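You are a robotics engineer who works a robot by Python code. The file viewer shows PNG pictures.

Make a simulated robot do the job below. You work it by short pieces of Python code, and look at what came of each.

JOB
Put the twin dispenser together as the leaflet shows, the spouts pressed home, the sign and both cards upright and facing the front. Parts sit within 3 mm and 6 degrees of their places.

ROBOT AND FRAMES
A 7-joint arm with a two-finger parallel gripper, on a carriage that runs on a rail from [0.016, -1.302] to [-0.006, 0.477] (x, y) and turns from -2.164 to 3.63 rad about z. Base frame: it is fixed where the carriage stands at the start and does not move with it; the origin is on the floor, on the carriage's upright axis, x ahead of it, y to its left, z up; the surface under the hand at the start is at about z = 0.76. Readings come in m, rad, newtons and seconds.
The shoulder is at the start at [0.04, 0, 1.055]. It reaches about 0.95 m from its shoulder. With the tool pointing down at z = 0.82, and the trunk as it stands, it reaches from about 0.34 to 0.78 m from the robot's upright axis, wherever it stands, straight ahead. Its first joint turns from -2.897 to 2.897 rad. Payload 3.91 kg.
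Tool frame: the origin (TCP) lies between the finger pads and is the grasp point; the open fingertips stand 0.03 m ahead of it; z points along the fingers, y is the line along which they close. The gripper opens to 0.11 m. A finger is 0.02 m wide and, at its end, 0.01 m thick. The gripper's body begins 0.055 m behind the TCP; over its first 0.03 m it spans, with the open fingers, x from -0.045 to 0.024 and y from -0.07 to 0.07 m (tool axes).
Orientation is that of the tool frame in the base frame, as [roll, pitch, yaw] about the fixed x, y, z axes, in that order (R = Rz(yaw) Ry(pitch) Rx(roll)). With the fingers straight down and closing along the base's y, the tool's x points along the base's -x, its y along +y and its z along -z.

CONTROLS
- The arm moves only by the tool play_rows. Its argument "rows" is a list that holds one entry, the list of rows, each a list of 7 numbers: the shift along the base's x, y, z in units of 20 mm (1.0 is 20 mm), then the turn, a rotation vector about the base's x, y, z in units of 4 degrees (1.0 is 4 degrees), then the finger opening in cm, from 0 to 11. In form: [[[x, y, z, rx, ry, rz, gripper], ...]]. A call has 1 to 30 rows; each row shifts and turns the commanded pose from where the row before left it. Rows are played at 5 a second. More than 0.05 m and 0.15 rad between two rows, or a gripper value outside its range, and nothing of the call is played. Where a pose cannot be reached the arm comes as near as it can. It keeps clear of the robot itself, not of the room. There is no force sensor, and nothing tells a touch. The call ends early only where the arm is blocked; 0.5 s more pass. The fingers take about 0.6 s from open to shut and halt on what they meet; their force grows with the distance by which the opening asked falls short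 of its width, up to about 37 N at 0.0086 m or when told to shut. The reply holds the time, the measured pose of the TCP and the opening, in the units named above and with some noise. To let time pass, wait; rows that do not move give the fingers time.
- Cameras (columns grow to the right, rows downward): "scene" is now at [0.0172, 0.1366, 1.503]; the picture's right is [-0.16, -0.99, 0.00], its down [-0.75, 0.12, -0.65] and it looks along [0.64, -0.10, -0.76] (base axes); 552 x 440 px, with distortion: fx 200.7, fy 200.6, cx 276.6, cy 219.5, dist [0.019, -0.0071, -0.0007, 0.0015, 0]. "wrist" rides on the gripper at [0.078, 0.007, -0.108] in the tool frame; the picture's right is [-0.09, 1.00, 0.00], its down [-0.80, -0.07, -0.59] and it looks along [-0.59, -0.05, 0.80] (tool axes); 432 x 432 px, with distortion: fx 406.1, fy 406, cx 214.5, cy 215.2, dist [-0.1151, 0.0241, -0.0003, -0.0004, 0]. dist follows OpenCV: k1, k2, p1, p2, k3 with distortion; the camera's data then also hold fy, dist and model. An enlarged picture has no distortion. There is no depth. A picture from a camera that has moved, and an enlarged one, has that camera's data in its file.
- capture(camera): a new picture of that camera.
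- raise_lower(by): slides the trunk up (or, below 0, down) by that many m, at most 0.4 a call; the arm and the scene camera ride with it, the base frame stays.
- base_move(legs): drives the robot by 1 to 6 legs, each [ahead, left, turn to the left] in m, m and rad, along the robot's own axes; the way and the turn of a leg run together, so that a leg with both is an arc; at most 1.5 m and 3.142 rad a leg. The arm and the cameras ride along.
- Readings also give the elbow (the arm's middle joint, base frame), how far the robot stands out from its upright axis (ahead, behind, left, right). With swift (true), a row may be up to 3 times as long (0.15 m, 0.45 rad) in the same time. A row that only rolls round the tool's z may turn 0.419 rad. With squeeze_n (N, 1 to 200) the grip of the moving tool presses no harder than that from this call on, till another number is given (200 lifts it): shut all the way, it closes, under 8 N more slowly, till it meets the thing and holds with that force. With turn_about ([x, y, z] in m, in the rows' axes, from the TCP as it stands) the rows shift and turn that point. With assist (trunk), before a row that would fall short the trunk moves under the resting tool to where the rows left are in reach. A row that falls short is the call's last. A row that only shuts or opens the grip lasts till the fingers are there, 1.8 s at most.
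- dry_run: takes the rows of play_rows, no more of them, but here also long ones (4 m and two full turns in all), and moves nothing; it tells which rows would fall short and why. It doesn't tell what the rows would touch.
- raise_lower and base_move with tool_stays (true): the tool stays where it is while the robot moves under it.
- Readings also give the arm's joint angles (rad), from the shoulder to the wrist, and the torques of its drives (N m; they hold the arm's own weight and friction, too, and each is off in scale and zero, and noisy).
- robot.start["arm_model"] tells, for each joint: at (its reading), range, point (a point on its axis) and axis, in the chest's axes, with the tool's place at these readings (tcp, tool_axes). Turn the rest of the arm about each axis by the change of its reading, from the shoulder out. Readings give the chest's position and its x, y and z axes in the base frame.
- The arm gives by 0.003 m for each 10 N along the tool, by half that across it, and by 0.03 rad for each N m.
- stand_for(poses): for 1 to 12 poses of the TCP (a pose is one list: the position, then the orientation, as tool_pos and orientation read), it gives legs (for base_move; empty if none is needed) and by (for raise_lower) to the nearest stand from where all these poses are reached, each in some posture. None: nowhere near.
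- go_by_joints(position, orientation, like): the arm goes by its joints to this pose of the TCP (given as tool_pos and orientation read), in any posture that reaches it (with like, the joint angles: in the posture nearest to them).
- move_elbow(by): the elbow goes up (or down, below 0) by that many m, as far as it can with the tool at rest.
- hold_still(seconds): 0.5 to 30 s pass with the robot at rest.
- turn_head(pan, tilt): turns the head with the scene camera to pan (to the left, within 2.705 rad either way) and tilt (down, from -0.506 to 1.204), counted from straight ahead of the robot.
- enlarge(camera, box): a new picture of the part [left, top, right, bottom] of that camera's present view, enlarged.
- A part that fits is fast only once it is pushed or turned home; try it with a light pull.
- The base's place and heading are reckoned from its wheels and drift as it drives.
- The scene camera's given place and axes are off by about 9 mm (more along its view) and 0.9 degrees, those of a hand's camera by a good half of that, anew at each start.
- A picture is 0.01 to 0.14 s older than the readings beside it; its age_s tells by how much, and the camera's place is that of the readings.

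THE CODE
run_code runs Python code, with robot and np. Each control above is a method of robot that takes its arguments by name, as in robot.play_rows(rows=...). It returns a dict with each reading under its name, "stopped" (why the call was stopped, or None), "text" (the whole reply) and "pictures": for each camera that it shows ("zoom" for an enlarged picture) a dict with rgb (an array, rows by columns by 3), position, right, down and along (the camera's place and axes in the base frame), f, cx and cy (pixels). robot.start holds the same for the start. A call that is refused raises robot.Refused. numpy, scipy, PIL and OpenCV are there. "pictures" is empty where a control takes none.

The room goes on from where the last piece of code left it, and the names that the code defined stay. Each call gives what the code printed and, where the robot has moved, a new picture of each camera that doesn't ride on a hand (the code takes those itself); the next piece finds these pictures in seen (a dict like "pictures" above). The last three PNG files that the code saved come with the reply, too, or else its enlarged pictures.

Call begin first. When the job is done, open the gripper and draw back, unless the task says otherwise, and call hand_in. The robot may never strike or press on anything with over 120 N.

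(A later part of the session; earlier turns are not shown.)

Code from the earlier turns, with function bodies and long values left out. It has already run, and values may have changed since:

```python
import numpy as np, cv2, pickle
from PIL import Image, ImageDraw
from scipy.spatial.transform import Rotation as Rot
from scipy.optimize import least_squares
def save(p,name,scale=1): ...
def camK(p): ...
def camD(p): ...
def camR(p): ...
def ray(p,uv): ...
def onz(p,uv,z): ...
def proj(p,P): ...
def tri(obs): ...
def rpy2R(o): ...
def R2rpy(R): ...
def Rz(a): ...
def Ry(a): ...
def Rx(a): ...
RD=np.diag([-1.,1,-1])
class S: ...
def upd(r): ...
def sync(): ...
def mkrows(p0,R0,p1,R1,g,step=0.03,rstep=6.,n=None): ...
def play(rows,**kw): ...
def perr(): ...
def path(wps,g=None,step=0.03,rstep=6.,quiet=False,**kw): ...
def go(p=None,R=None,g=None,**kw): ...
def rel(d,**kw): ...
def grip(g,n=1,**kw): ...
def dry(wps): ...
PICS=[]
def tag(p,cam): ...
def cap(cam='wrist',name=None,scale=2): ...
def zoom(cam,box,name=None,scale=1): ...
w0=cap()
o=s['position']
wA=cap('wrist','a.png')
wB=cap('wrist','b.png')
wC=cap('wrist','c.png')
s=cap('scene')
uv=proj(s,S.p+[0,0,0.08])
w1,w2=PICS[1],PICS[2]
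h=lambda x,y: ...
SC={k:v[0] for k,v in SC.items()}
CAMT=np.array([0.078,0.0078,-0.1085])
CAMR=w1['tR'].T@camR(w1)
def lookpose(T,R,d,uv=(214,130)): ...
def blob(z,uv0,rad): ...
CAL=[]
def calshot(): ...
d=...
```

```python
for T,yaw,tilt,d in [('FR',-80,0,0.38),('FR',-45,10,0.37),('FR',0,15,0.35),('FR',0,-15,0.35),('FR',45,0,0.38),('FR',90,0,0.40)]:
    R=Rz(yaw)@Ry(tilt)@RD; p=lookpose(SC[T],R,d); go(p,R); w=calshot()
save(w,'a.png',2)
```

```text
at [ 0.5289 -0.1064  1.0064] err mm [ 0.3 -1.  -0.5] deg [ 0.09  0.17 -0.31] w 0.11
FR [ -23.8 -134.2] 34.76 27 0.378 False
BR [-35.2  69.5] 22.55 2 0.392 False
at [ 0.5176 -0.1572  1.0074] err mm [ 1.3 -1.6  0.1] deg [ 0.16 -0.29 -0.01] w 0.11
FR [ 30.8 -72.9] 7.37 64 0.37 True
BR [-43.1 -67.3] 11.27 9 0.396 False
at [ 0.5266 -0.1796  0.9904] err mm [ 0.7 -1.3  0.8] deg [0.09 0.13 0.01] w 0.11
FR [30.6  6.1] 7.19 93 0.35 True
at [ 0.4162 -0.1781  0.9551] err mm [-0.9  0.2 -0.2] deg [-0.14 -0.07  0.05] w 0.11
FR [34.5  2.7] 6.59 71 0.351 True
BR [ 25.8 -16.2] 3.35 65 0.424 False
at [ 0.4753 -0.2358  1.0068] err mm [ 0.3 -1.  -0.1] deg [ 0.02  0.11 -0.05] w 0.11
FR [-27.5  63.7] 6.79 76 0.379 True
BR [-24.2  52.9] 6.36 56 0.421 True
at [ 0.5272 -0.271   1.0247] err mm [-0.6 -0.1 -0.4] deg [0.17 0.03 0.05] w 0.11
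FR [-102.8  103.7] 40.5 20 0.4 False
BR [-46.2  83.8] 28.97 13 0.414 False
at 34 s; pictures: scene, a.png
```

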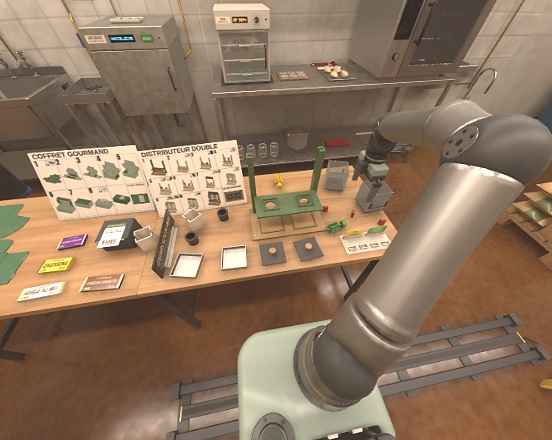

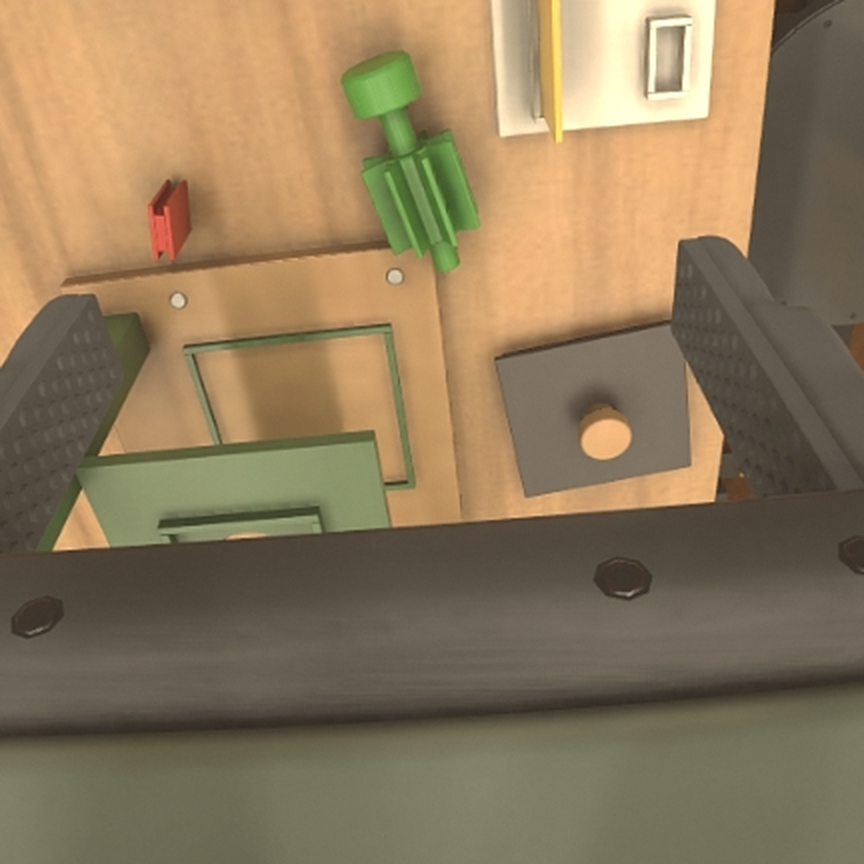

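```python
def corr(p,x,mode='cam'):
    q=dict(p)
    if mode=='cam': R0=camR(p); o=np.array(p['position'])
    else: R0=p['tR']@CAMR; o=p['tp']+p['tR']@CAMT
    R=R0@Rot.from_rotvec(x[3:6]).as_matrix()
    q['position']=o+R0@x[:3]; q['right'],q['down'],q['along']=R.T
    return q
def fitcal(CAL,mode='cam',verbose=True):
    ks=sorted(set(c[0] for c in CAL))
    def res(x):
        out=[]
        for k,z,c in CAL:
            X=x[6+3*ks.index(k):9+3*ks.index(k)]; q=corr(z,x,mode)
            out+=list((proj(q,X)-c)/z['f']*np.linalg.norm(X-q['position'])*1000)
        return np.r_[out,x[:3]/0.02,x[3:6]/0.03]
    x0=np.r_[np.zeros(6),np.concatenate([SC[k] for k in ks])]
    s=least_squares(res,x0,x_scale=0.01,loss='soft_l1')
    r=s.fun[:-6].reshape(-1,2)
    cov=np.linalg.inv(s.jac.T@s.jac)*np.mean(r**2)
    if verbose:
        print(mode,'rms mm',np.sqrt(np.mean(r**2)),'t mm',s.x[:3]*1000,'r deg',np.degrees(s.x[3:6]),'sd',np.sqrt(np.diag(cov))[:3]*1000,np.degrees(np.sqrt(np.diag(cov))[3:6]))
        print({k:s.x[6+3*i:9+3*i] for i,k in enumerate(ks)})
    return s.x[:6],{k:s.x[6+3*i:9+3*i] for i,k in enumerate(ks)},r
CAL0=[('FL',wA,h(625,215)),('FL',wB,h(283,281)),('FR',wA,h(197,260)),('FR',w1,h(610,166)),('FR',w0,h(422,75)),('BR',w1,h(607,303)),('BR',w0,h(438,229)),('FR',w,h(395,276)),('BR',w,h(178,300)),('FR',w2,h(625,348)),('BR',w2,h(627,488))]
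CAL0=[(a,b,np.array(c)) for a,b,c in CAL0]
for m in('tool','cam'):
    XC,P,r=fitcal(CAL0+CAL,m); print(np.round(r.T,1))
```

```text
tool rms mm 0.32950735820379257 t mm [4.1682 2.7687 3.556 ] r deg [-0.266   0.7062  0.6899] sd [0.4713 0.632  0.7767] [0.0576 0.0539 0.0507]
{'BR': array([ 0.6511, -0.1698,  0.7712]), 'FL': array([0.539 , 0.1391, 0.7656]), 'FR': array([ 0.5418, -0.1714,  0.7714])}
[[ 0.  -0.   0.2 -0.2 -0.1 -0.  -0.   0.3  0.  -0.   0.2 -0.5  0.8 -0.  -0.3 -0.1]
 [-0.2  0.2 -0.6 -0.5  0.7 -0.  -0.2 -0.1 -0.3  0.7  0.  -0.3 -0.   0.4  0.   0.3]]
cam rms mm 0.6093182836186674 t mm [5.5753 1.7752 3.888 ] r deg [-0.3196  0.6841  0.8084] sd [1.0035 1.347  1.5691] [0.1124 0.1225 0.096 ]
{'BR': array([ 0.652 , -0.1691,  0.7717]), 'FL': array([0.54  , 0.1421, 0.7702]), 'FR': array([ 0.5432, -0.1693,  0.7696])}
[[-0.   0.  -1.1 -0.4  2.  -1.   0.9  0.2  0.3  0.7  0.3 -0.3  0.4 -0.3 -0.3 -0.9]
 [ 0.1 -0.1  0.2 -0.2  0.5  0.7 -0.3 -0.   0.2 -0.3 -0.7 -0.2  1.  -0.2 -0.4  0. ]]
at 34 s; pictures: none, as the robot has not moved
```

```python
XC,P,r=fitcal(CAL0+CAL,'tool',False); SC.update(P); SC['BL']=onz(corr(wB,XC,'tool'),h(308,418),0.771); print(SC)
def calshot():
    upd(robot.hold_still(seconds=0.5)); w=cap()
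    for k,X in SC.items():
        uv=proj(corr(w,XC,'tool'),X)
        if not(30<uv[0]<400 and 20<uv[1]<245): continue
        uv=np.clip(uv,37,395)
        z=zoom('wrist',[uv[0]-36,uv[1]-36,uv[0]+36,uv[1]+36]); u=proj(corr(z,XC,'tool'),X)
        c,a,con=blob(z,u,60); d=np.linalg.norm(X-z['position']); dia=2*np.sqrt(a/np.pi)/z['f']*d*1000
        ok=5.5<dia<8 and con>30
        print(k,np.round(c-u,1),round(dia,2),round(con),round(d,3),ok)
        if ok: CAL.append((k,z,c))
    return w
for T,yaw,tilt,d,uv in [('FR',90,0,0.40,(214,130)),('FR',100,-15,0.33,(214,60)),('FR',30,10,0.30,(150,60)),('FL',30,-10,0.45,(280,180)),('FL',60,10,0.37,(214,130)),('FL',0,15,0.33,(214,60)),('FL',0,-15,0.35,(214,130)),('FL',-45,0,0.35,(150,130)),('FL',-90,0,0.38,(214,130)),('FL',-100,-15,0.33,(260,60)),('FL',-20,-5,0.55,(330,130))]:
    R=Rz(yaw)@Ry(tilt)@RD; p=lookpose(SC[T],R,d,uv); print(p)
```

```text
{'FL': array([0.539 , 0.1391, 0.7656]), 'FR': array([ 0.5418, -0.1714,  0.7714]), 'BR': array([ 0.6511, -0.1698,  0.7712]), 'BL': array([0.6471, 0.1416, 0.771 ])}
[ 0.5342 -0.2582  1.0271]
[ 0.552  -0.2336  0.9716]
[ 0.5497 -0.1167  0.9457]
[ 0.3923 -0.0129  1.0051]
[0.5165 0.1131 1.0034]
[0.5844 0.1398 0.9705]
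[0.4206 0.1448 0.9514]
[0.5381 0.223  0.9719]
[0.5459 0.2177 1.0031]
[0.5169 0.2091 0.9636]
[0.3189 0.0756 1.125 ]
at 34 s; pictures: none, as the robot has not moved
```

```python
for T,yaw,tilt,d,uv in [('FR',90,0,0.40,(214,130)),('FR',100,-15,0.35,(214,60)),('FR',30,5,0.33,(180,80)),('FL',30,-10,0.45,(280,180)),('FL',60,10,0.38,(214,130)),('FL',0,10,0.35,(214,120)),('FL',0,-15,0.35,(214,130)),('FL',-45,0,0.36,(180,130)),('FL',-90,0,0.38,(214,130)),('FL',-100,-15,0.35,(260,60)),('FL',-20,-5,0.55,(330,130))]:
    R=Rz(yaw)@Ry(tilt)@RD; p=lookpose(SC[T],R,d,uv); go(p,R); w=calshot()
for m in('cam','tool'):
    XC,P,r=fitcal(CAL0+CAL,m); print(np.round(r.T,1))
```

```text
at [ 0.534  -0.2583  1.0275] err mm [-0.2 -0.1  0.4] deg [ 0.    0.09 -0.18] w 0.11
FR [-5.3  9.5] 7.12 57 0.401 True
BR [-5.   8.8] 7.29 58 0.42 True
at [ 0.5533 -0.2458  0.9892] err mm [ 0.  -2.1  0.3] deg [-0.27 -0.08 -0.11] w 0.11
FR [-4.1 -0.1] 7.33 70 0.351 True
BR [-3.5 -0.4] 7.93 69 0.362 True
at [ 0.5246 -0.1511  0.9789] err mm [-1.2 -2.7  2. ] deg [ 0.04  0.   -0.  ] w 0.11
FR [-3.7 -1.6] 7.49 93 0.332 True
BR [-2.8  1.8] 6.65 84 0.373 True
at [ 0.39   -0.0147  1.0054] err mm [-2.3 -1.8  0.3] deg [-0.11 -0.1  -0.26] w 0.11
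FL [-1.8 14.8] 6.5 74 0.451 True
BL [-11.7  -1. ] 6.17 52 0.513 True
at [0.5144 0.1084 1.0135] err mm [-0.5 -2.8  0.4] deg [ 0.   -0.17  0.22] w 0.11
FL [-0.4  0.1] 7.19 68 0.379 True
BL [  83.8 -130.8] 39.15 3 0.406 False
at [0.518  0.144  0.9873] err mm [-0.2 -0.2  1.3] deg [-0.31  0.2  -0.32] w 0.11
FL [-1.2 10. ] 7.32 84 0.351 True
BL [-5.7 14. ] 6.5 74 0.385 True
at [0.4205 0.1416 0.952 ] err mm [-0.1 -3.2  0.6] deg [ 0.03  0.16 -0.01] w 0.11
FL [-6.1 21.3] 6.73 73 0.351 True
BL [-9.7 -6.5] 3.65 61 0.424 False
at [0.5158 0.211  0.9844] err mm [-0.6 -0.7  0.7] deg [ 0.11 -0.1   0.22] w 0.11
FL [-8.2 16.1] 7.07 49 0.359 True
BL [ 1.2 12.1] 6.48 56 0.391 True
at [0.5435 0.2184 1.0026] err mm [-2.4  0.7 -0.5] deg [ 0.11 -0.03 -0.1 ] w 0.11
FL [-18.   12.7] 7.0 94 0.381 True
BL [-7.1  2.6] 7.32 66 0.387 True
at [0.516  0.2188 0.9826] err mm [-1.1 -0.6  1.9] deg [0.23 0.05 0.25] w 0.11
FL [-10.6  32.8] 7.34 88 0.351 True
BR [-88.1  15.2] 27.31 55 0.583 False
BL [-0.3 13.6] 8.34 69 0.361 False
at [0.3189 0.0751 1.126 ] err mm [ 0.  -0.5  1. ] deg [ 0.22 -0.    0.27] w 0.11
FL [ 1.7 14.3] 7.01 74 0.551 True
FR [5.2 3.8] 6.5 73 0.616 True
BL [-4.7  7. ] 6.86 53 0.613 True
cam rms mm 0.6785586146422132 t mm [5.7172 2.5721 2.3728] r deg [-0.2648  0.6612  0.8003] sd [0.6583 0.9121 1.1289] [0.0772 0.0849 0.0938]
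{'BL': array([0.6475, 0.1414, 0.7744]), 'BR': array([ 0.6521, -0.1688,  0.7723]), 'FL': array([0.5385, 0.1406, 0.7736]), 'FR': array([ 0.5427, -0.1693,  0.7713])}
[[-1.1 -2.  -1.1 -0.4  2.  -0.8  1.4  0.7  0.6  0.7  0.5 -0.7  0.3 -0.3  0.  -0.4  0.1  0.1  0.3  0.2  0.3 -0.2 -0.3 -0.5  0.  -0.4 -0.8  0.3 -0.  -0.3  0.2
  -0.1 -0.1  0.9  0.2  0.5]
 [-0.  -0.5  0.4  0.2  0.9  1.2  0.2  0.5  0.7 -0.3 -0.6 -0.2  0.7  0.4 -0.2  0.3 -0.9 -0.7 -0.6 -0.3  0.1 -0.1  0.4  0.7  1.2  0.2 -0.1 -0.1  0.2  0.5 -1.5
  -0.9  0.6 -1.2 -0.6 -0.8]]
tool rms mm 0.6550328106231292 t mm [5.4565 2.818  2.4079] r deg [-0.2764  0.5772  0.733 ] sd [0.6213 0.8944 1.108 ] [0.0783 0.0785 0.0864]
{'BL': array([0.6492, 0.1404, 0.7704]), 'BR': array([ 0.6516, -0.1696,  0.7708]), 'FL': array([0.538 , 0.1388, 0.7711]), 'FR': array([ 0.5418, -0.1711,  0.7715])}
[[ 0.6 -1.2  0.8 -0.3 -0.1 -0.1  0.1 -0.1 -0.3 -0.   0.2 -1.   0.4 -0.3 -0.6 -0.3  0.5  0.5 -0.  -0.   0.2  0.3  0.8  0.3  0.  -1.  -0.6  0.  -0.7 -0.1  1.3
   2.4  0.3 -0.2 -0.8  0.1]
 [ 0.4  1.  -0.3 -0.5  1.  -0.   0.2  0.3 -0.1  0.5 -0.1 -0.4  0.1  0.5  0.3  0.3 -1.2 -1.4  0.7  0.6  0.7 -0.   0.   0.5  0.7 -1.  -0.7 -0.1 -0.3 -0.4  0.9
   0.4 -1.  -1.3 -1.1 -0.4]]
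at 59 s; pictures: scene, 132_zoom.png, 133_zoom.png, 134_zoom.png
```

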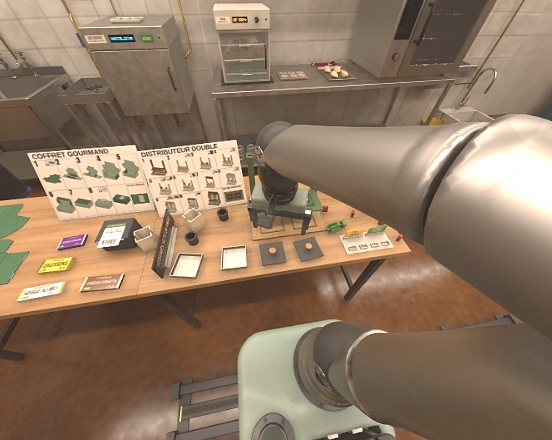

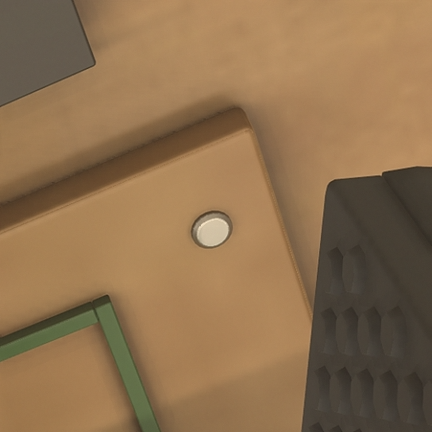

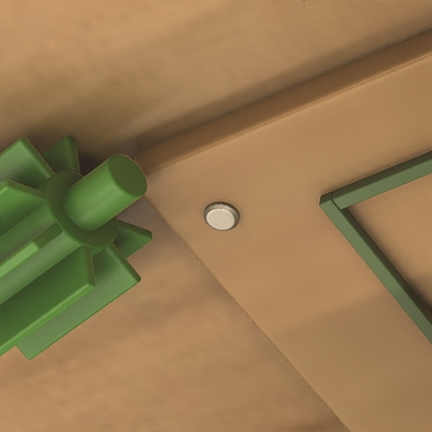

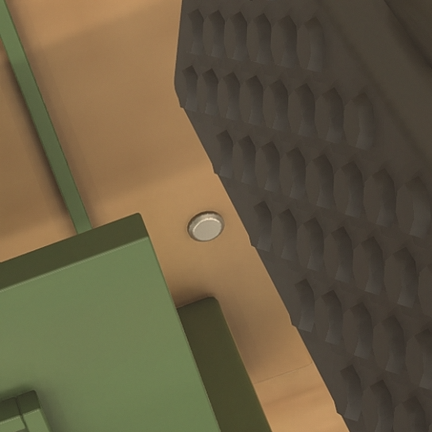

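```python
WP=[p for p in PICS if p['cam']=='wrist' and 'dist' in p]
ts=np.array([p['tR'].T@(p['position']-p['tp']) for p in WP]); Rs=Rot.from_matrix([p['tR'].T@camR(p) for p in WP])
CAMT=ts.mean(0); CAMR=Rs.mean().as_matrix(); print(CAMT,ts.std(0),np.degrees((Rs*Rs.mean().inv()).as_rotvec().std(0)))
def corr(p,x=None,mode=0.5):
    if x is None: x=XC
    a={'cam':1.,'tool':0.}.get(mode,mode)
    q=dict(p)
    Rc=camR(p); oc=np.array(p['position']); Rt=p['tR']@CAMR; ot=p['tp']+p['tR']@CAMT
    R0=Rot.from_rotvec(a*Rot.from_matrix(Rc@Rt.T).as_rotvec()).as_matrix()@Rt; o=a*oc+(1-a)*ot
    R=R0@Rot.from_rotvec(x[3:6]).as_matrix()
    q['position']=o+R0@x[:3]; q['right'],q['down'],q['along']=R.T
    return q
for m in (0,0.3,0.7,1,0.5):
    XC,P,r=fitcal(CAL0+CAL,m)
SC.update(P)
print(np.round(r.T,1))
```

```text
[ 0.078   0.0078 -0.1083] [0.0011 0.001  0.0008] [0.07   0.0843 0.0796]
0 rms mm 0.6550615619683133 t mm [5.4583 2.9417 2.2785] r deg [-0.1069  0.5676  0.574 ] sd [0.6212 0.8962 1.1066] [0.0783 0.0785 0.0864]
{'BL': array([0.6492, 0.1404, 0.7704]), 'BR': array([ 0.6516, -0.1696,  0.7708]), 'FL': array([0.538 , 0.1388, 0.7711]), 'FR': array([ 0.5418, -0.1711,  0.7715])}
0.3 rms mm 0.5284989539190332 t mm [5.5334 2.7636 2.2842] r deg [-0.1596  0.5971  0.6497] sd [0.4725 0.6972 0.8154] [0.0594 0.0593 0.0662]
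{'BL': array([0.6485, 0.1407, 0.7718]), 'BR': array([ 0.6517, -0.1694,  0.7712]), 'FL': array([0.5381, 0.1393, 0.7719]), 'FR': array([ 0.5421, -0.1706,  0.7714])}
0.7 rms mm 0.5415324772221931 t mm [5.6737 2.5658 2.3362] r deg [-0.2238  0.6289  0.7402] sd [0.4911 0.7098 0.8321] [0.0594 0.0623 0.0694]
{'BL': array([0.6478, 0.1411, 0.7734]), 'BR': array([ 0.6519, -0.1691,  0.7717]), 'FL': array([0.5383, 0.1401, 0.7728]), 'FR': array([ 0.5424, -0.1699,  0.7712])}
1 rms mm 0.6785586143367626 t mm [5.7172 2.5721 2.3728] r deg [-0.2648  0.6612  0.8003] sd [0.6583 0.9121 1.1289] [0.0772 0.0849 0.0938]
{'BL': array([0.6475, 0.1414, 0.7744]), 'BR': array([ 0.6521, -0.1688,  0.7723]), 'FL': array([0.5385, 0.1406, 0.7736]), 'FR': array([ 0.5427, -0.1693,  0.7713])}
0.5 rms mm 0.5063721046981886 t mm [5.6118 2.6376 2.3082] r deg [-0.1933  0.6121  0.6965] sd [0.4491 0.6614 0.7638] [0.0557 0.0565 0.0635]
{'BL': array([0.6481, 0.1409, 0.7726]), 'BR': array([ 0.6518, -0.1692,  0.7714]), 'FL': array([0.5382, 0.1397, 0.7724]), 'FR': array([ 0.5422, -0.1702,  0.7712])}
[[-0.3 -1.7 -0.2 -0.4  0.9 -0.5  0.7  0.3  0.2  0.3  0.3 -0.9  0.3 -0.4 -0.3 -0.4  0.3  0.3  0.1  0.1  0.2  0.   0.3  0.   0.  -0.7 -0.7  0.2 -0.4 -0.4  0.7
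   0.9  0.   0.3 -0.2  0.3]
 [ 0.2  0.3  0.1 -0.2  1.   0.5  0.2  0.4  0.3  0.1 -0.4 -0.2  0.4  0.5  0.1  0.3 -1.  -1.   0.   0.1  0.4 -0.1  0.2  0.6  1.  -0.4 -0.5 -0.1  0.   0.  -0.3
  -0.1 -0.1 -1.2 -0.9 -0.7]]
at 59 s; pictures: none, as the robot has not moved
```

```python
def overlay(p,segs=[],pts=[],name='a.png',scale=2,col=(255,0,255),rot=False):
    im=Image.fromarray(p['rgb']).resize((int(p['rgb'].shape[1]*scale),int(p['rgb'].shape[0]*scale)),Image.LANCZOS); d=ImageDraw.Draw(im)
    f=lambda X:(proj(p,X)+0.5)*scale-0.5
    for a,b in segs:
        Q=f(np.linspace(a,b,6)); d.line([tuple(q) for q in Q],fill=col,width=1)
    for X in pts:
        u=f(np.array(X)); d.ellipse([u[0]-2,u[1]-2,u[0]+2,u[1]+2],outline=(0,255,255))
    if name: im.save(name)
    return im
def boxsegs(c,R,s):
    c=np.array(c,float); s=np.array(s,float)/2; out=[]
    for ax in range(3):
        o=[i for i in range(3) if i!=ax]
        for a in(-1,1):
            for b in(-1,1):
                v=np.zeros(3); v[o[0]]=a; v[o[1]]=b; v1=v.copy(); v[ax]=-1; v1[ax]=1
                out.append((c+R@(v*s),c+R@(v1*s)))
    return out
def toolcam(p):
    q=dict(p); R=CAMR@Rot.from_rotvec(XC[3:]).as_matrix(); q['position']=CAMT+CAMR@XC[:3]; q['right'],q['down'],q['along']=R.T; return q
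def fingersegs(w):
    return boxsegs([0,w/2+0.005,0.0],np.eye(3),[0.02,0.01,0.06])+boxsegs([0,-w/2-0.005,0.0],np.eye(3),[0.02,0.01,0.06])
go([0.42,0.27,1.10],RD)
FG={}
for g,n in((0.0,'a.png'),(0.04,'b.png'),(0.08,'c.png')):
    grip(g); z=zoom('wrist',[70,60,360,300]); FG[g]=(z,S.w); overlay(toolcam(z),fingersegs(S.w),[[0,0,0]],n,2.4)
print(toolcam(z)['position'])
```

```text
at [0.418  0.2699 1.1031] err mm [-2.  -0.1  3.1] deg [-0.09  0.   -0.09] w 0.11
grip 0.0001
grip 0.0399
grip 0.0799
[ 0.0741  0.0131 -0.108 ]
at 64 s; pictures: scene, a.png, b.png, c.png
```

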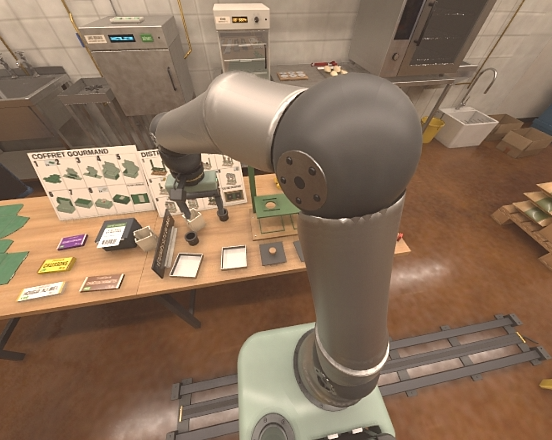

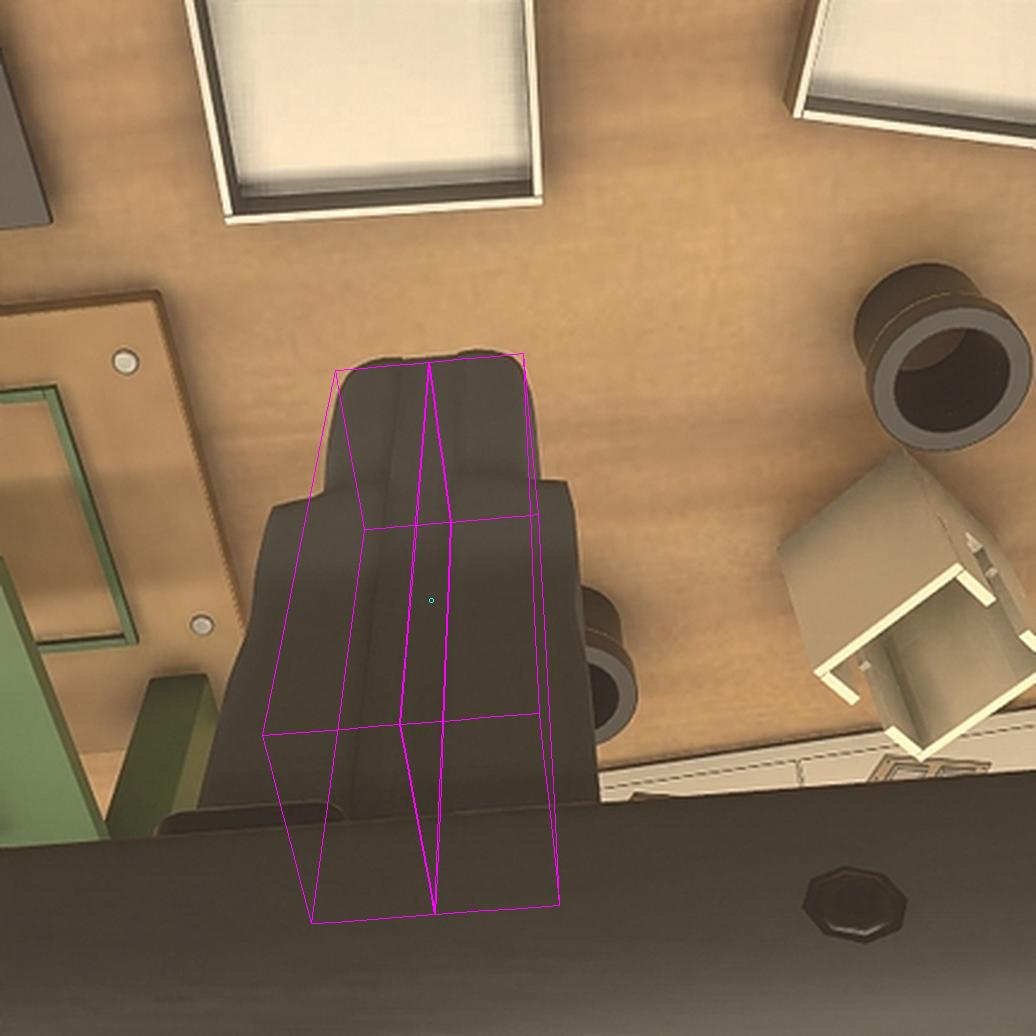

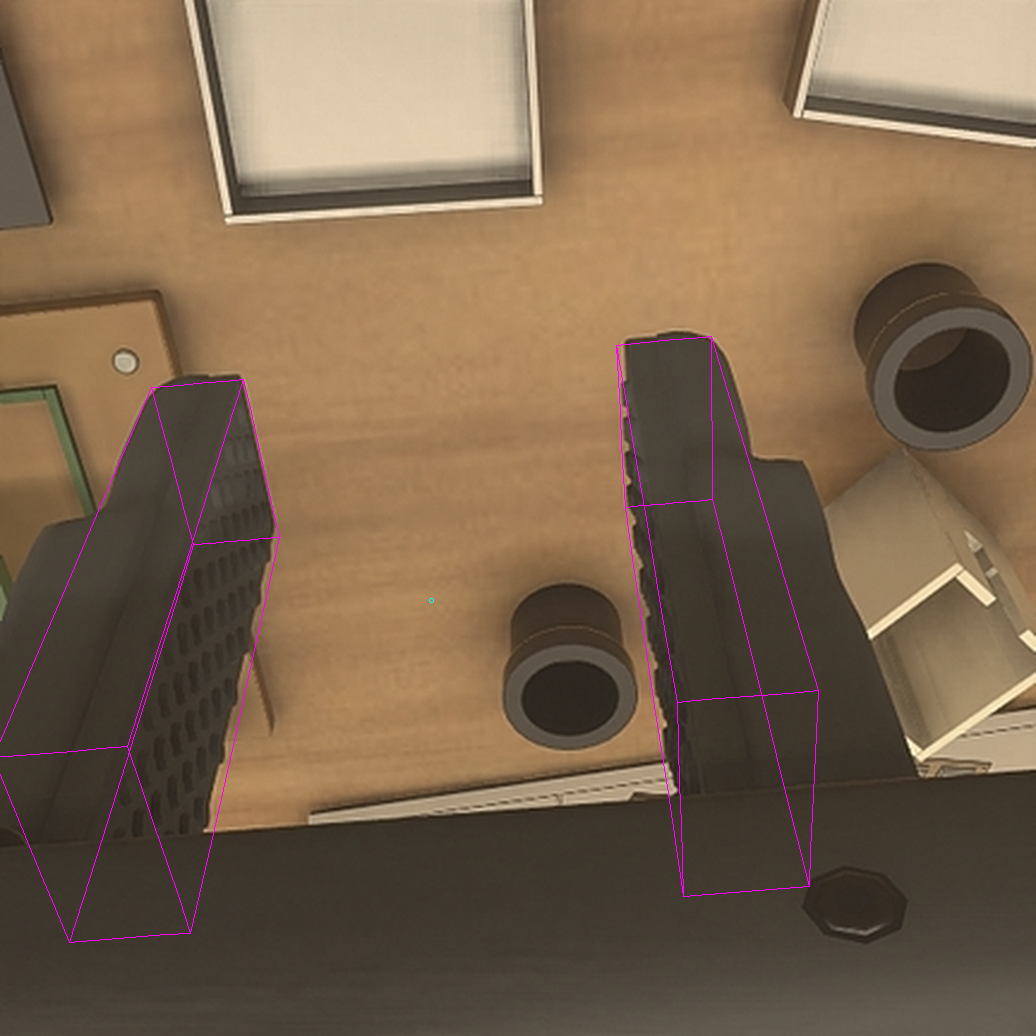

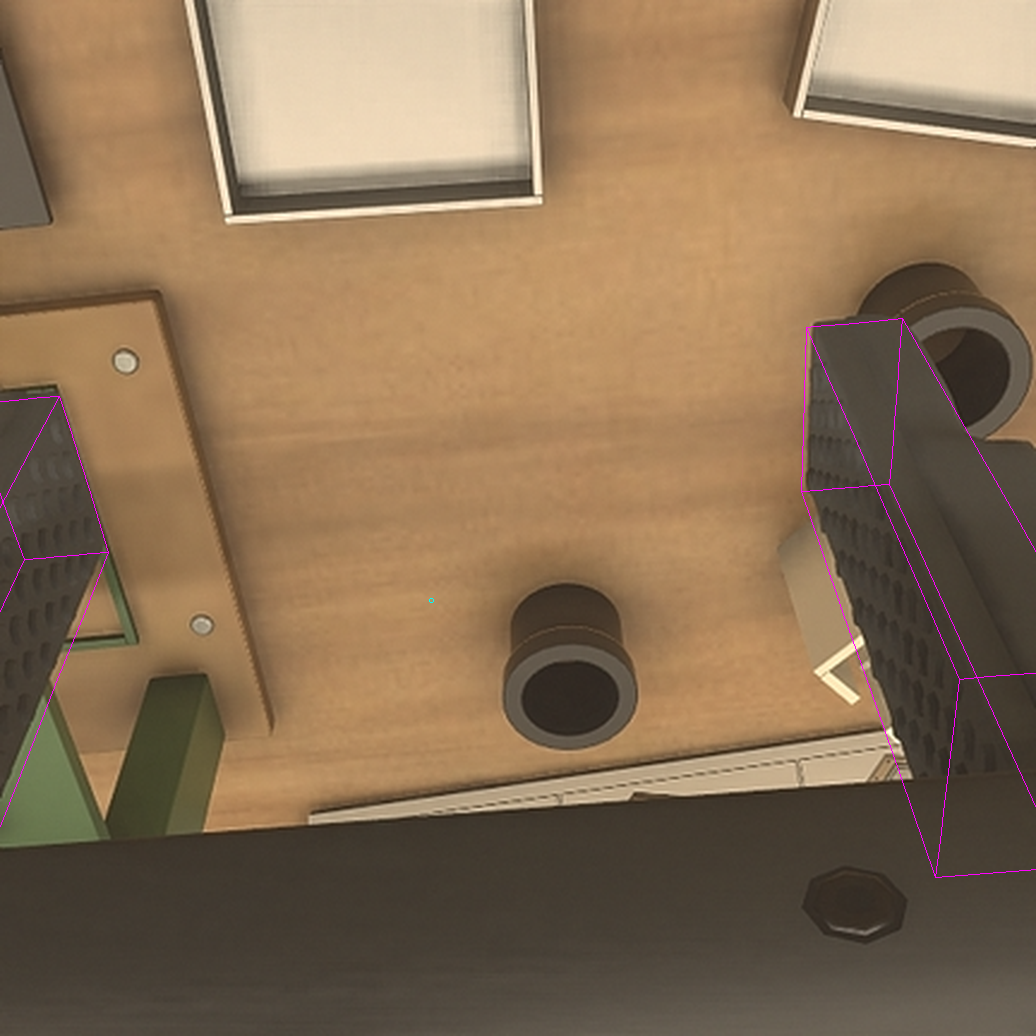

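```python
def hires(box,k=3,cam='wrist',name=None,scale=1):
    W,H=(432,432) if cam=='wrist' else (552,440)
    l,t,r,b=box; tw=W/k*0.9; th=H/k*0.9
    nx=int(np.ceil((r-l)/tw)); ny=int(np.ceil((b-t)/th)); zs=[]
    for j in range(ny):
        for i in range(nx):
            cx=l+(i+.5)*(r-l)/nx; cy=t+(j+.5)*(b-t)/ny
            cx=np.clip(cx,W/k/2,W-W/k/2); cy=np.clip(cy,H/k/2,H-H/k/2)
            zs.append(zoom(cam,[cx-W/k/2,cy-H/k/2,cx+W/k/2,cy+H/k/2]))
    base=PICS[0] if cam=='wrist' else SC0
    n=cv2.undistortPoints(np.array([[l,t],[r,b],[l,b],[r,t],[l,(t+b)/2],[r,(t+b)/2],[(l+r)/2,t],[(l+r)/2,b]],float).reshape(-1,1,2),camK(base),camD(base)).reshape(-1,2)
    f=base['f']*k; lo=n.min(0)*f; hi=n.max(0)*f; sz=np.ceil(hi-lo).astype(int)
    acc=np.zeros((sz[1],sz[0],3)); ws=np.zeros((sz[1],sz[0]))+1e-9
    for z in zs:
        s=f/z['f']; M=np.array([[s,0,-lo[0]-s*z['cx']],[0,s,-lo[1]-s*z['cy']]])
        hh,ww=z['rgb'].shape[:2]; yy,xx=np.mgrid[:hh,:ww]; wt=np.minimum(np.minimum(xx,ww-1-xx),np.minimum(yy,hh-1-yy)).clip(0,30).astype(np.float32)
        wt=cv2.warpAffine(wt,M,tuple(map(int,sz))); acc+=cv2.warpAffine(z['rgb'].astype(np.float32),M,tuple(map(int,sz)),flags=cv2.INTER_CUBIC)*wt[...,None]; ws+=wt
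    p=dict(zs[0]); p['rgb']=(acc/ws[...,None]).clip(0,255).astype(np.uint8); p['f']=f; p['cx']=-lo[0]; p['cy']=-lo[1]; p.pop('fy',None); p.pop('dist',None)
    if cam=='wrist': p=corr(p)
    if name: save(p,name,scale)
    return p
SC0=PICS[12]; print(SC0['cam'],SC0['f'])
def settle(): upd(robot.hold_still(seconds=0.5))
grip(0.11)
R=Ry(-25)@RD; p=lookpose([0.62,-0.015,0.85],R,0.42,(214,125)); print(p); dry([(p,R)])
```

```text
scene 200.7
grip 0.1098
[ 0.4204 -0.0072  1.061 ]
every row is in reach
at 64 s; pictures: scene
```

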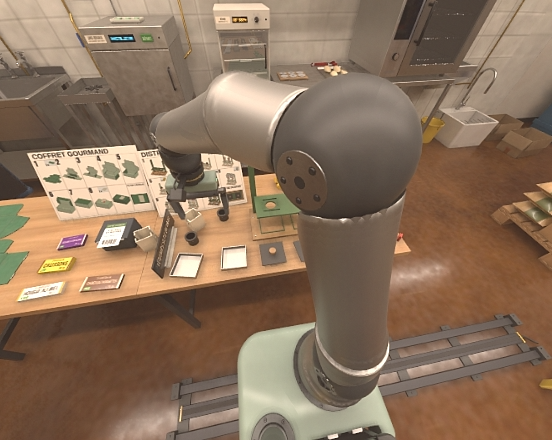

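```python
R=Ry(-25)@RD; p=lookpose([0.60,-0.015,0.83],R,0.45,(214,120)); go(p,R); settle()
A1=hires([30,0,410,260],3,name='a.png'); print(A1['rgb'].shape)
R=Ry(12)@RD; p=lookpose([0.60,-0.015,0.85],R,0.44,(214,110)); print(p); go(p,R); settle()
A2=hires([30,0,410,260],3,name='b.png')
```

```text
at [ 0.3772 -0.0067  1.0648] err mm [-4.1 -0.2  0.2] deg [0.03 0.02 0.22] w 0.1098
(825, 1209, 3)
[ 0.5785 -0.0077  1.1611]
at [ 0.5772 -0.0053  1.1608] err mm [-1.3  2.4 -0.3] deg [0.03 0.15 0.2 ] w 0.1098
at 70 s; pictures: scene, a.png, b.png
```

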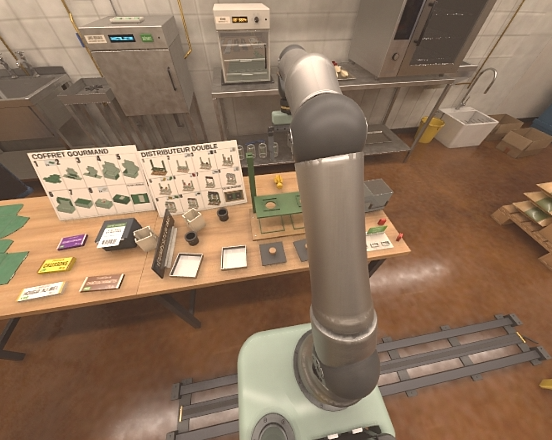

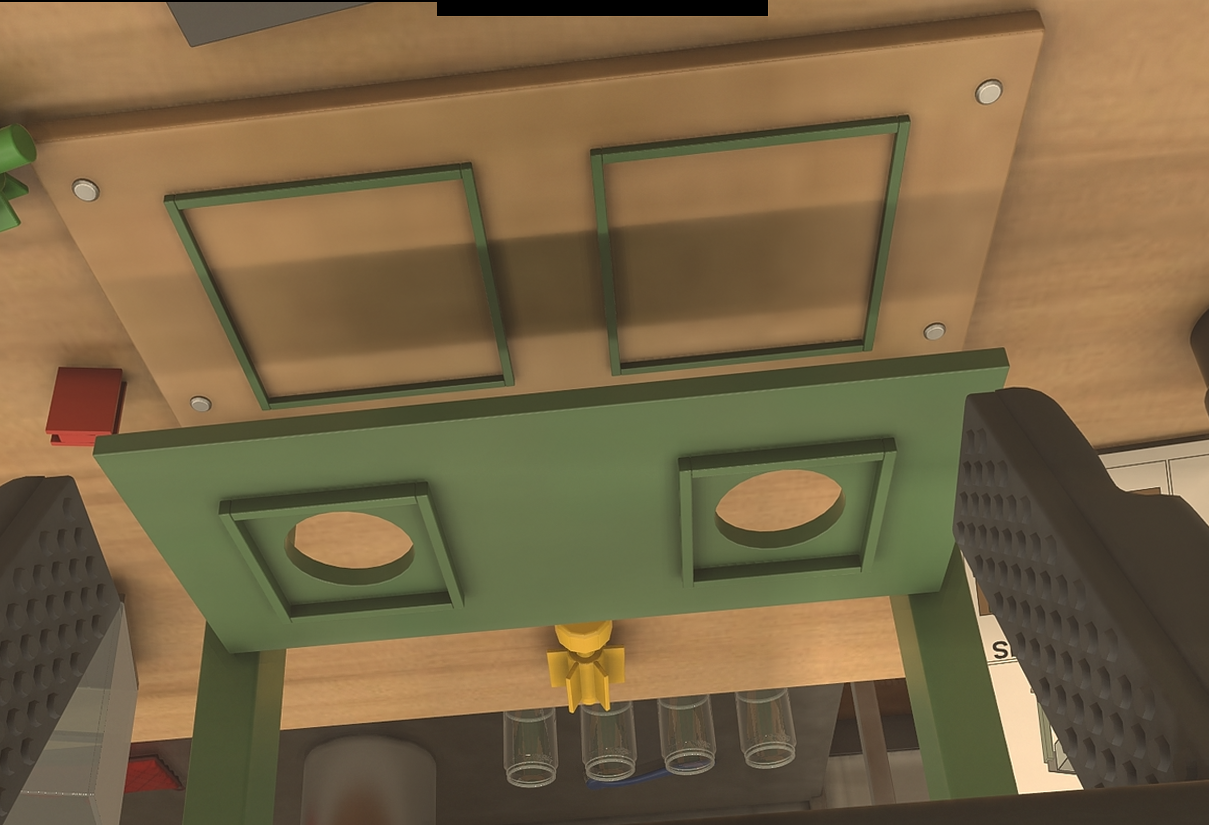

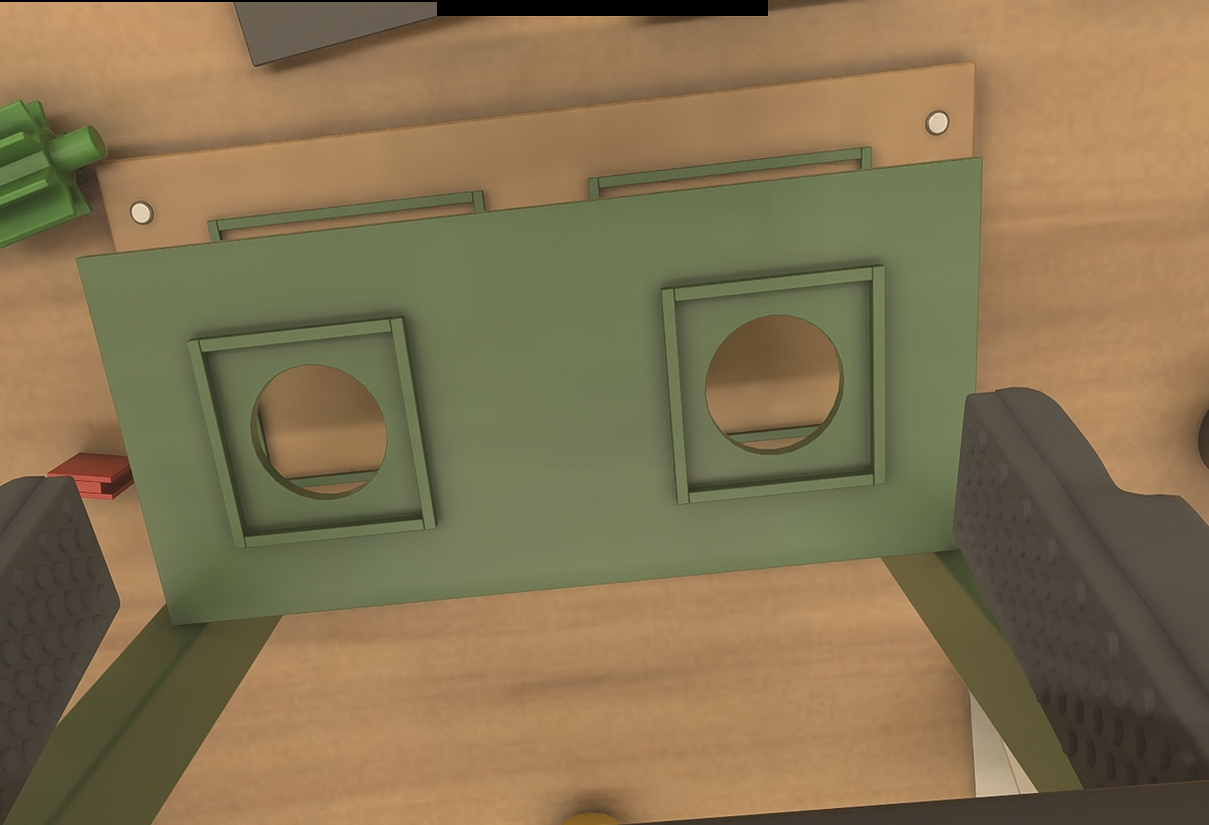

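```python
class Dm: pass
Dm.o=np.array([*np.mean([SC[k][:2] for k in SC],0),0.]); Dm.yaw=0.68
def D2B(P): return np.array(P,float)@Rz(Dm.yaw).T+Dm.o
def B2D(P): return (np.array(P,float)-Dm.o)@Rz(Dm.yaw)
SD={'FL':[-0.055,0.155,0.772],'FR':[-0.055,-0.155,0.772],'BL':[0.055,0.155,0.772],'BR':[0.055,-0.155,0.772]}
def refine(p,obs,st=0.0007,sr=0.0012,verbose=True):
    R0=camR(p); o=np.array(p['position'])
    def mk(x):
        q=dict(p); q['position']=o+x[:3]; q['right'],q['down'],q['along']=(Rot.from_rotvec(x[3:]).as_matrix()@R0).T; return q
    def res(x):
        q=mk(x); return np.r_[np.concatenate([(proj(q,X)-uv)/p['f']*np.linalg.norm(X-o)/0.0003 for X,uv in obs]),x[:3]/st,x[3:]/sr]
    s=least_squares(res,np.zeros(6),x_scale=0.001)
    if verbose: print('refine',np.round(s.x[:3]*1000,2),np.round(np.degrees(s.x[3:]),2),np.round(s.fun[:-6]*0.3,2))
    return mk(s.x)
def screws(p,ks):
    out=[]
    for k in ks:
        X=D2B(SD[k]); u=proj(p,X); c,a,con=blob(p,u,p['f']*0.008/np.linalg.norm(X-p['position'])); out.append((X,c))
    return out
A1r=refine(A1,screws(A1,['FL','FR','BL','BR'])); A2r=refine(A2,screws(A2,['FL','FR']))
def T2(name,*obs):
    X,e=tri(obs); print(name,np.round(B2D(X)*1000,1),e); return X
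T2('shelf FR top',(A1r,(94,455)),(A2r,(77,259)));T2('shelf FL top',(A1r,(1008,366)),(A2r,(982,158)));T2('shelf BR',(A1r,(229,653)),(A2r,(172,625)))
T2('sqR FR',(A1r,(220,513)),(A2r,(188,341)));T2('sqR FL',(A1r,(429,494)),(A2r,(403,318)));T2('sqR BR',(A1r,(278,620)),(A2r,(235,547)));T2('sqR BL',(A1r,(464,605)),(A2r,(437,528)))
T2('sqL FR',(A1r,(680,471)),(A2r,(661,289)));T2('sqL FL',(A1r,(896,450)),(A2r,(884,265)));T2('sqL BR',(A1r,(683,586)),(A2r,(679,503)));T2('sqL BL',(A1r,(875,569)),(A2r,(885,483)))
T2('trR FR',(A1r,(164,201)),(A2r,(208,222)));T2('trR FL',(A1r,(471,168)),(A2r,(482,191)));T2('trL FR',(A1r,(591,155)),(A2r,(588,179)));T2('trL FL',(A1r,(910,121)),(A2r,(870,148)))
T2('base FL',(A1r,(1043,28)),(A2r,(974,63)))
```

```text
refine [-0.82 -0.05  0.71] [-0.06  0.    0.04] [ 0.19 -0.13 -0.19  0.04 -0.   -0.08 -0.02  0.22]
refine [-0.3  -0.    0.86] [-0.01  0.02 -0.04] [ 0.24  0.1  -0.25 -0.09]
shelf FR top [ -46.5 -139.1  883.4] [array([ 0.4, -0.1]), array([-0.4, -0. ])]
shelf FL top [-46.6 139.3 883.6] [array([0.4, 0. ]), array([-0.4,  0.1])]
shelf BR [  76.3 -139.5  883.7] [array([ 0.3, -0.1]), array([-0.3,  0. ])]
sqR FR [ -19.3 -108.7  889. ] [array([-0.,  0.]), array([0., 0.])]
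sqR FL [-19.3 -40.1 889.3] [array([-0.2,  0. ]), array([ 0.2, -0. ])]
sqR BR [  49.1 -110.2  887.7] [array([ 1.9, -0.4]), array([-2.2,  0. ])]
sqR BL [ 49.3 -40.4 888.4] [array([ 0.6, -0.1]), array([-0.6,  0. ])]
sqL FR [-19.8  40.6 889.9] [array([-0.4,  0. ]), array([ 0.4, -0.1])]
sqL FL [-19.8 108.8 889.7] [array([-0.,  0.]), array([ 0.1, -0. ])]
sqL BR [ 48.8  41.  889.1] [array([ 0.6, -0. ]), array([-0.7,  0.1])]
sqL BL [ 48.9 110.  889. ] [array([-2.2, -0. ]), array([ 2.4, -0.4])]
trR FR [ -48.9 -128.8  773.9] [array([ 0.3, -0.1]), array([-0.3, -0. ])]
trR FL [-49.  -20.6 774.2] [array([ 0.2, -0. ]), array([-0.2,  0. ])]
trL FR [-49.1  20.8 774.2] [array([-0.2,  0. ]), array([ 0.2, -0. ])]
trL FL [-48.9 129.  774.2] [array([-0.8,  0.1]), array([ 0.7, -0.2])]
base FL [-74.  168.8 768.9] [array([-0.,  0.]), array([ 0., -0.])]
at 70 s; pictures: none, as the robot has not moved
```

```python
def Z(name,p,uvs,z):
    P=B2D(onz(p,np.array(uvs,float).reshape(-1,2),z))*1000; print(name,np.round(P[:,:2],1).tolist()); return P
def ortho(p,c,z,size=(0.14,0.14),res=0.00015,name=None,grid=0.01,yaw=0.):
    # plan view in D frame: up = +x, left = +y
    n=(np.array(size)/res).astype(int); ii,jj=np.mgrid[:n[0],:n[1]]
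    L=np.stack([(n[0]/2-ii)*res,(n[1]/2-jj)*res,0*ii],-1).reshape(-1,3)@Rz(yaw).T+[c[0],c[1],z]
    Q=(D2B(L)-p['position'])@camR(p); xn=Q[:,:2]/Q[:,2:]
    if 'dist' in p:
        k=camD(p); r2=(xn**2).sum(1,keepdims=True); xn=xn*(1+k[0]*r2+k[1]*r2**2)
    uv=(xn*p['f']+[p['cx'],p['cy']]).reshape(n[0],n[1],2).astype(np.float32)
    im=Image.fromarray(cv2.remap(p['rgb'],uv[...,0],uv[...,1],cv2.INTER_CUBIC)); d=ImageDraw.Draw(im)
    if grid:
        c0=c if yaw==0 else (0,0)
        gx=np.arange(np.ceil((c0[0]-size[0]/2)/grid),np.floor((c0[0]+size[0]/2)/grid)+1)*grid; gy=np.arange(np.ceil((c0[1]-size[1]/2)/grid),np.floor((c0[1]+size[1]/2)/grid)+1)*grid
        for x in gx:
            i=n[0]/2-(x-c0[0])/res; d.text((2,i-5),'%d'%round(x*1000),fill=(0,255,255))
            for y in gy:
                j=n[1]/2-(y-c0[1])/res; d.line([j-3,i,j+3,i],fill=(255,0,255)); d.line([j,i-3,j,i+3],fill=(255,0,255))
        for y in gy: d.text((n[1]/2-(y-c0[1])/res-8,2),'%d'%round(y*1000),fill=(0,255,255))
    if name: im.save(name)
    return im
Z('sqL inner',A2r,[(675,290),(873,266),(690,503),(874,484),(676,302),(873,279)],0.8893)
Z('holeL',A2r,[(705,390),(843,380),(777,314),(772,454)],0.8835)
Z('holeR',A2r,[(251,425),(387,437),(314,364),(328,499)],0.8835)
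Z('trL',A1r,[(603,163),(897,133),(621,369),(864,347),(612,375),(872,351)],0.774)
for z in (0.874,0.876): Z('shelf bottom',A1r,[(97,435),(1005,348)],z)
R=Ry(10)@RD; p=lookpose([0.45,0.33,0.77],R,0.40,(214,110)); print(p); path([([0.5,0.0,1.17],None),([p[0],p[1],1.15],R),(p,R)]); settle()
B1=hires([30,0,410,260],3,name='a.png')
R=Ry(-25)@RD; p=lookpose([0.53,0.36,0.78],R,0.42,(214,150)); print(p); go(p,R); settle()
B2=hires([30,0,410,260],3,name='b.png')
```

```text
sqL inner [[-19.0, 44.8], [-19.8, 105.5], [49.1, 44.8], [48.8, 105.5], [-15.4, 44.8], [-16.0, 105.5]]
holeL [[13.7, 52.5], [15.0, 97.0], [-7.7, 76.6], [36.9, 73.2]]
holeR [[9.8, -96.4], [18.3, -52.6], [-7.5, -71.9], [37.0, -76.0]]
trL [[-45.2, 24.7], [-44.5, 125.6], [56.5, 24.9], [57.7, 126.1], [59.6, 20.9], [60.6, 129.7]]
shelf bottom [[-44.9, -140.3], [-43.9, 140.9]]
shelf bottom [[-47.1, -139.1], [-46.1, 140.0]]
[0.4259 0.3359 1.041 ]
at [0.4231 0.3367 1.042 ] err mm [-2.8  0.8  1. ] deg [ 0.03 -0.15  0.03] w 0.1098
[0.3147 0.3698 0.9717]
at [0.3115 0.3719 0.9718] err mm [-3.2  2.1  0.1] deg [-0.19 -0.04  0.  ] w 0.1098
at 77 s; pictures: scene, a.png, b.png
```

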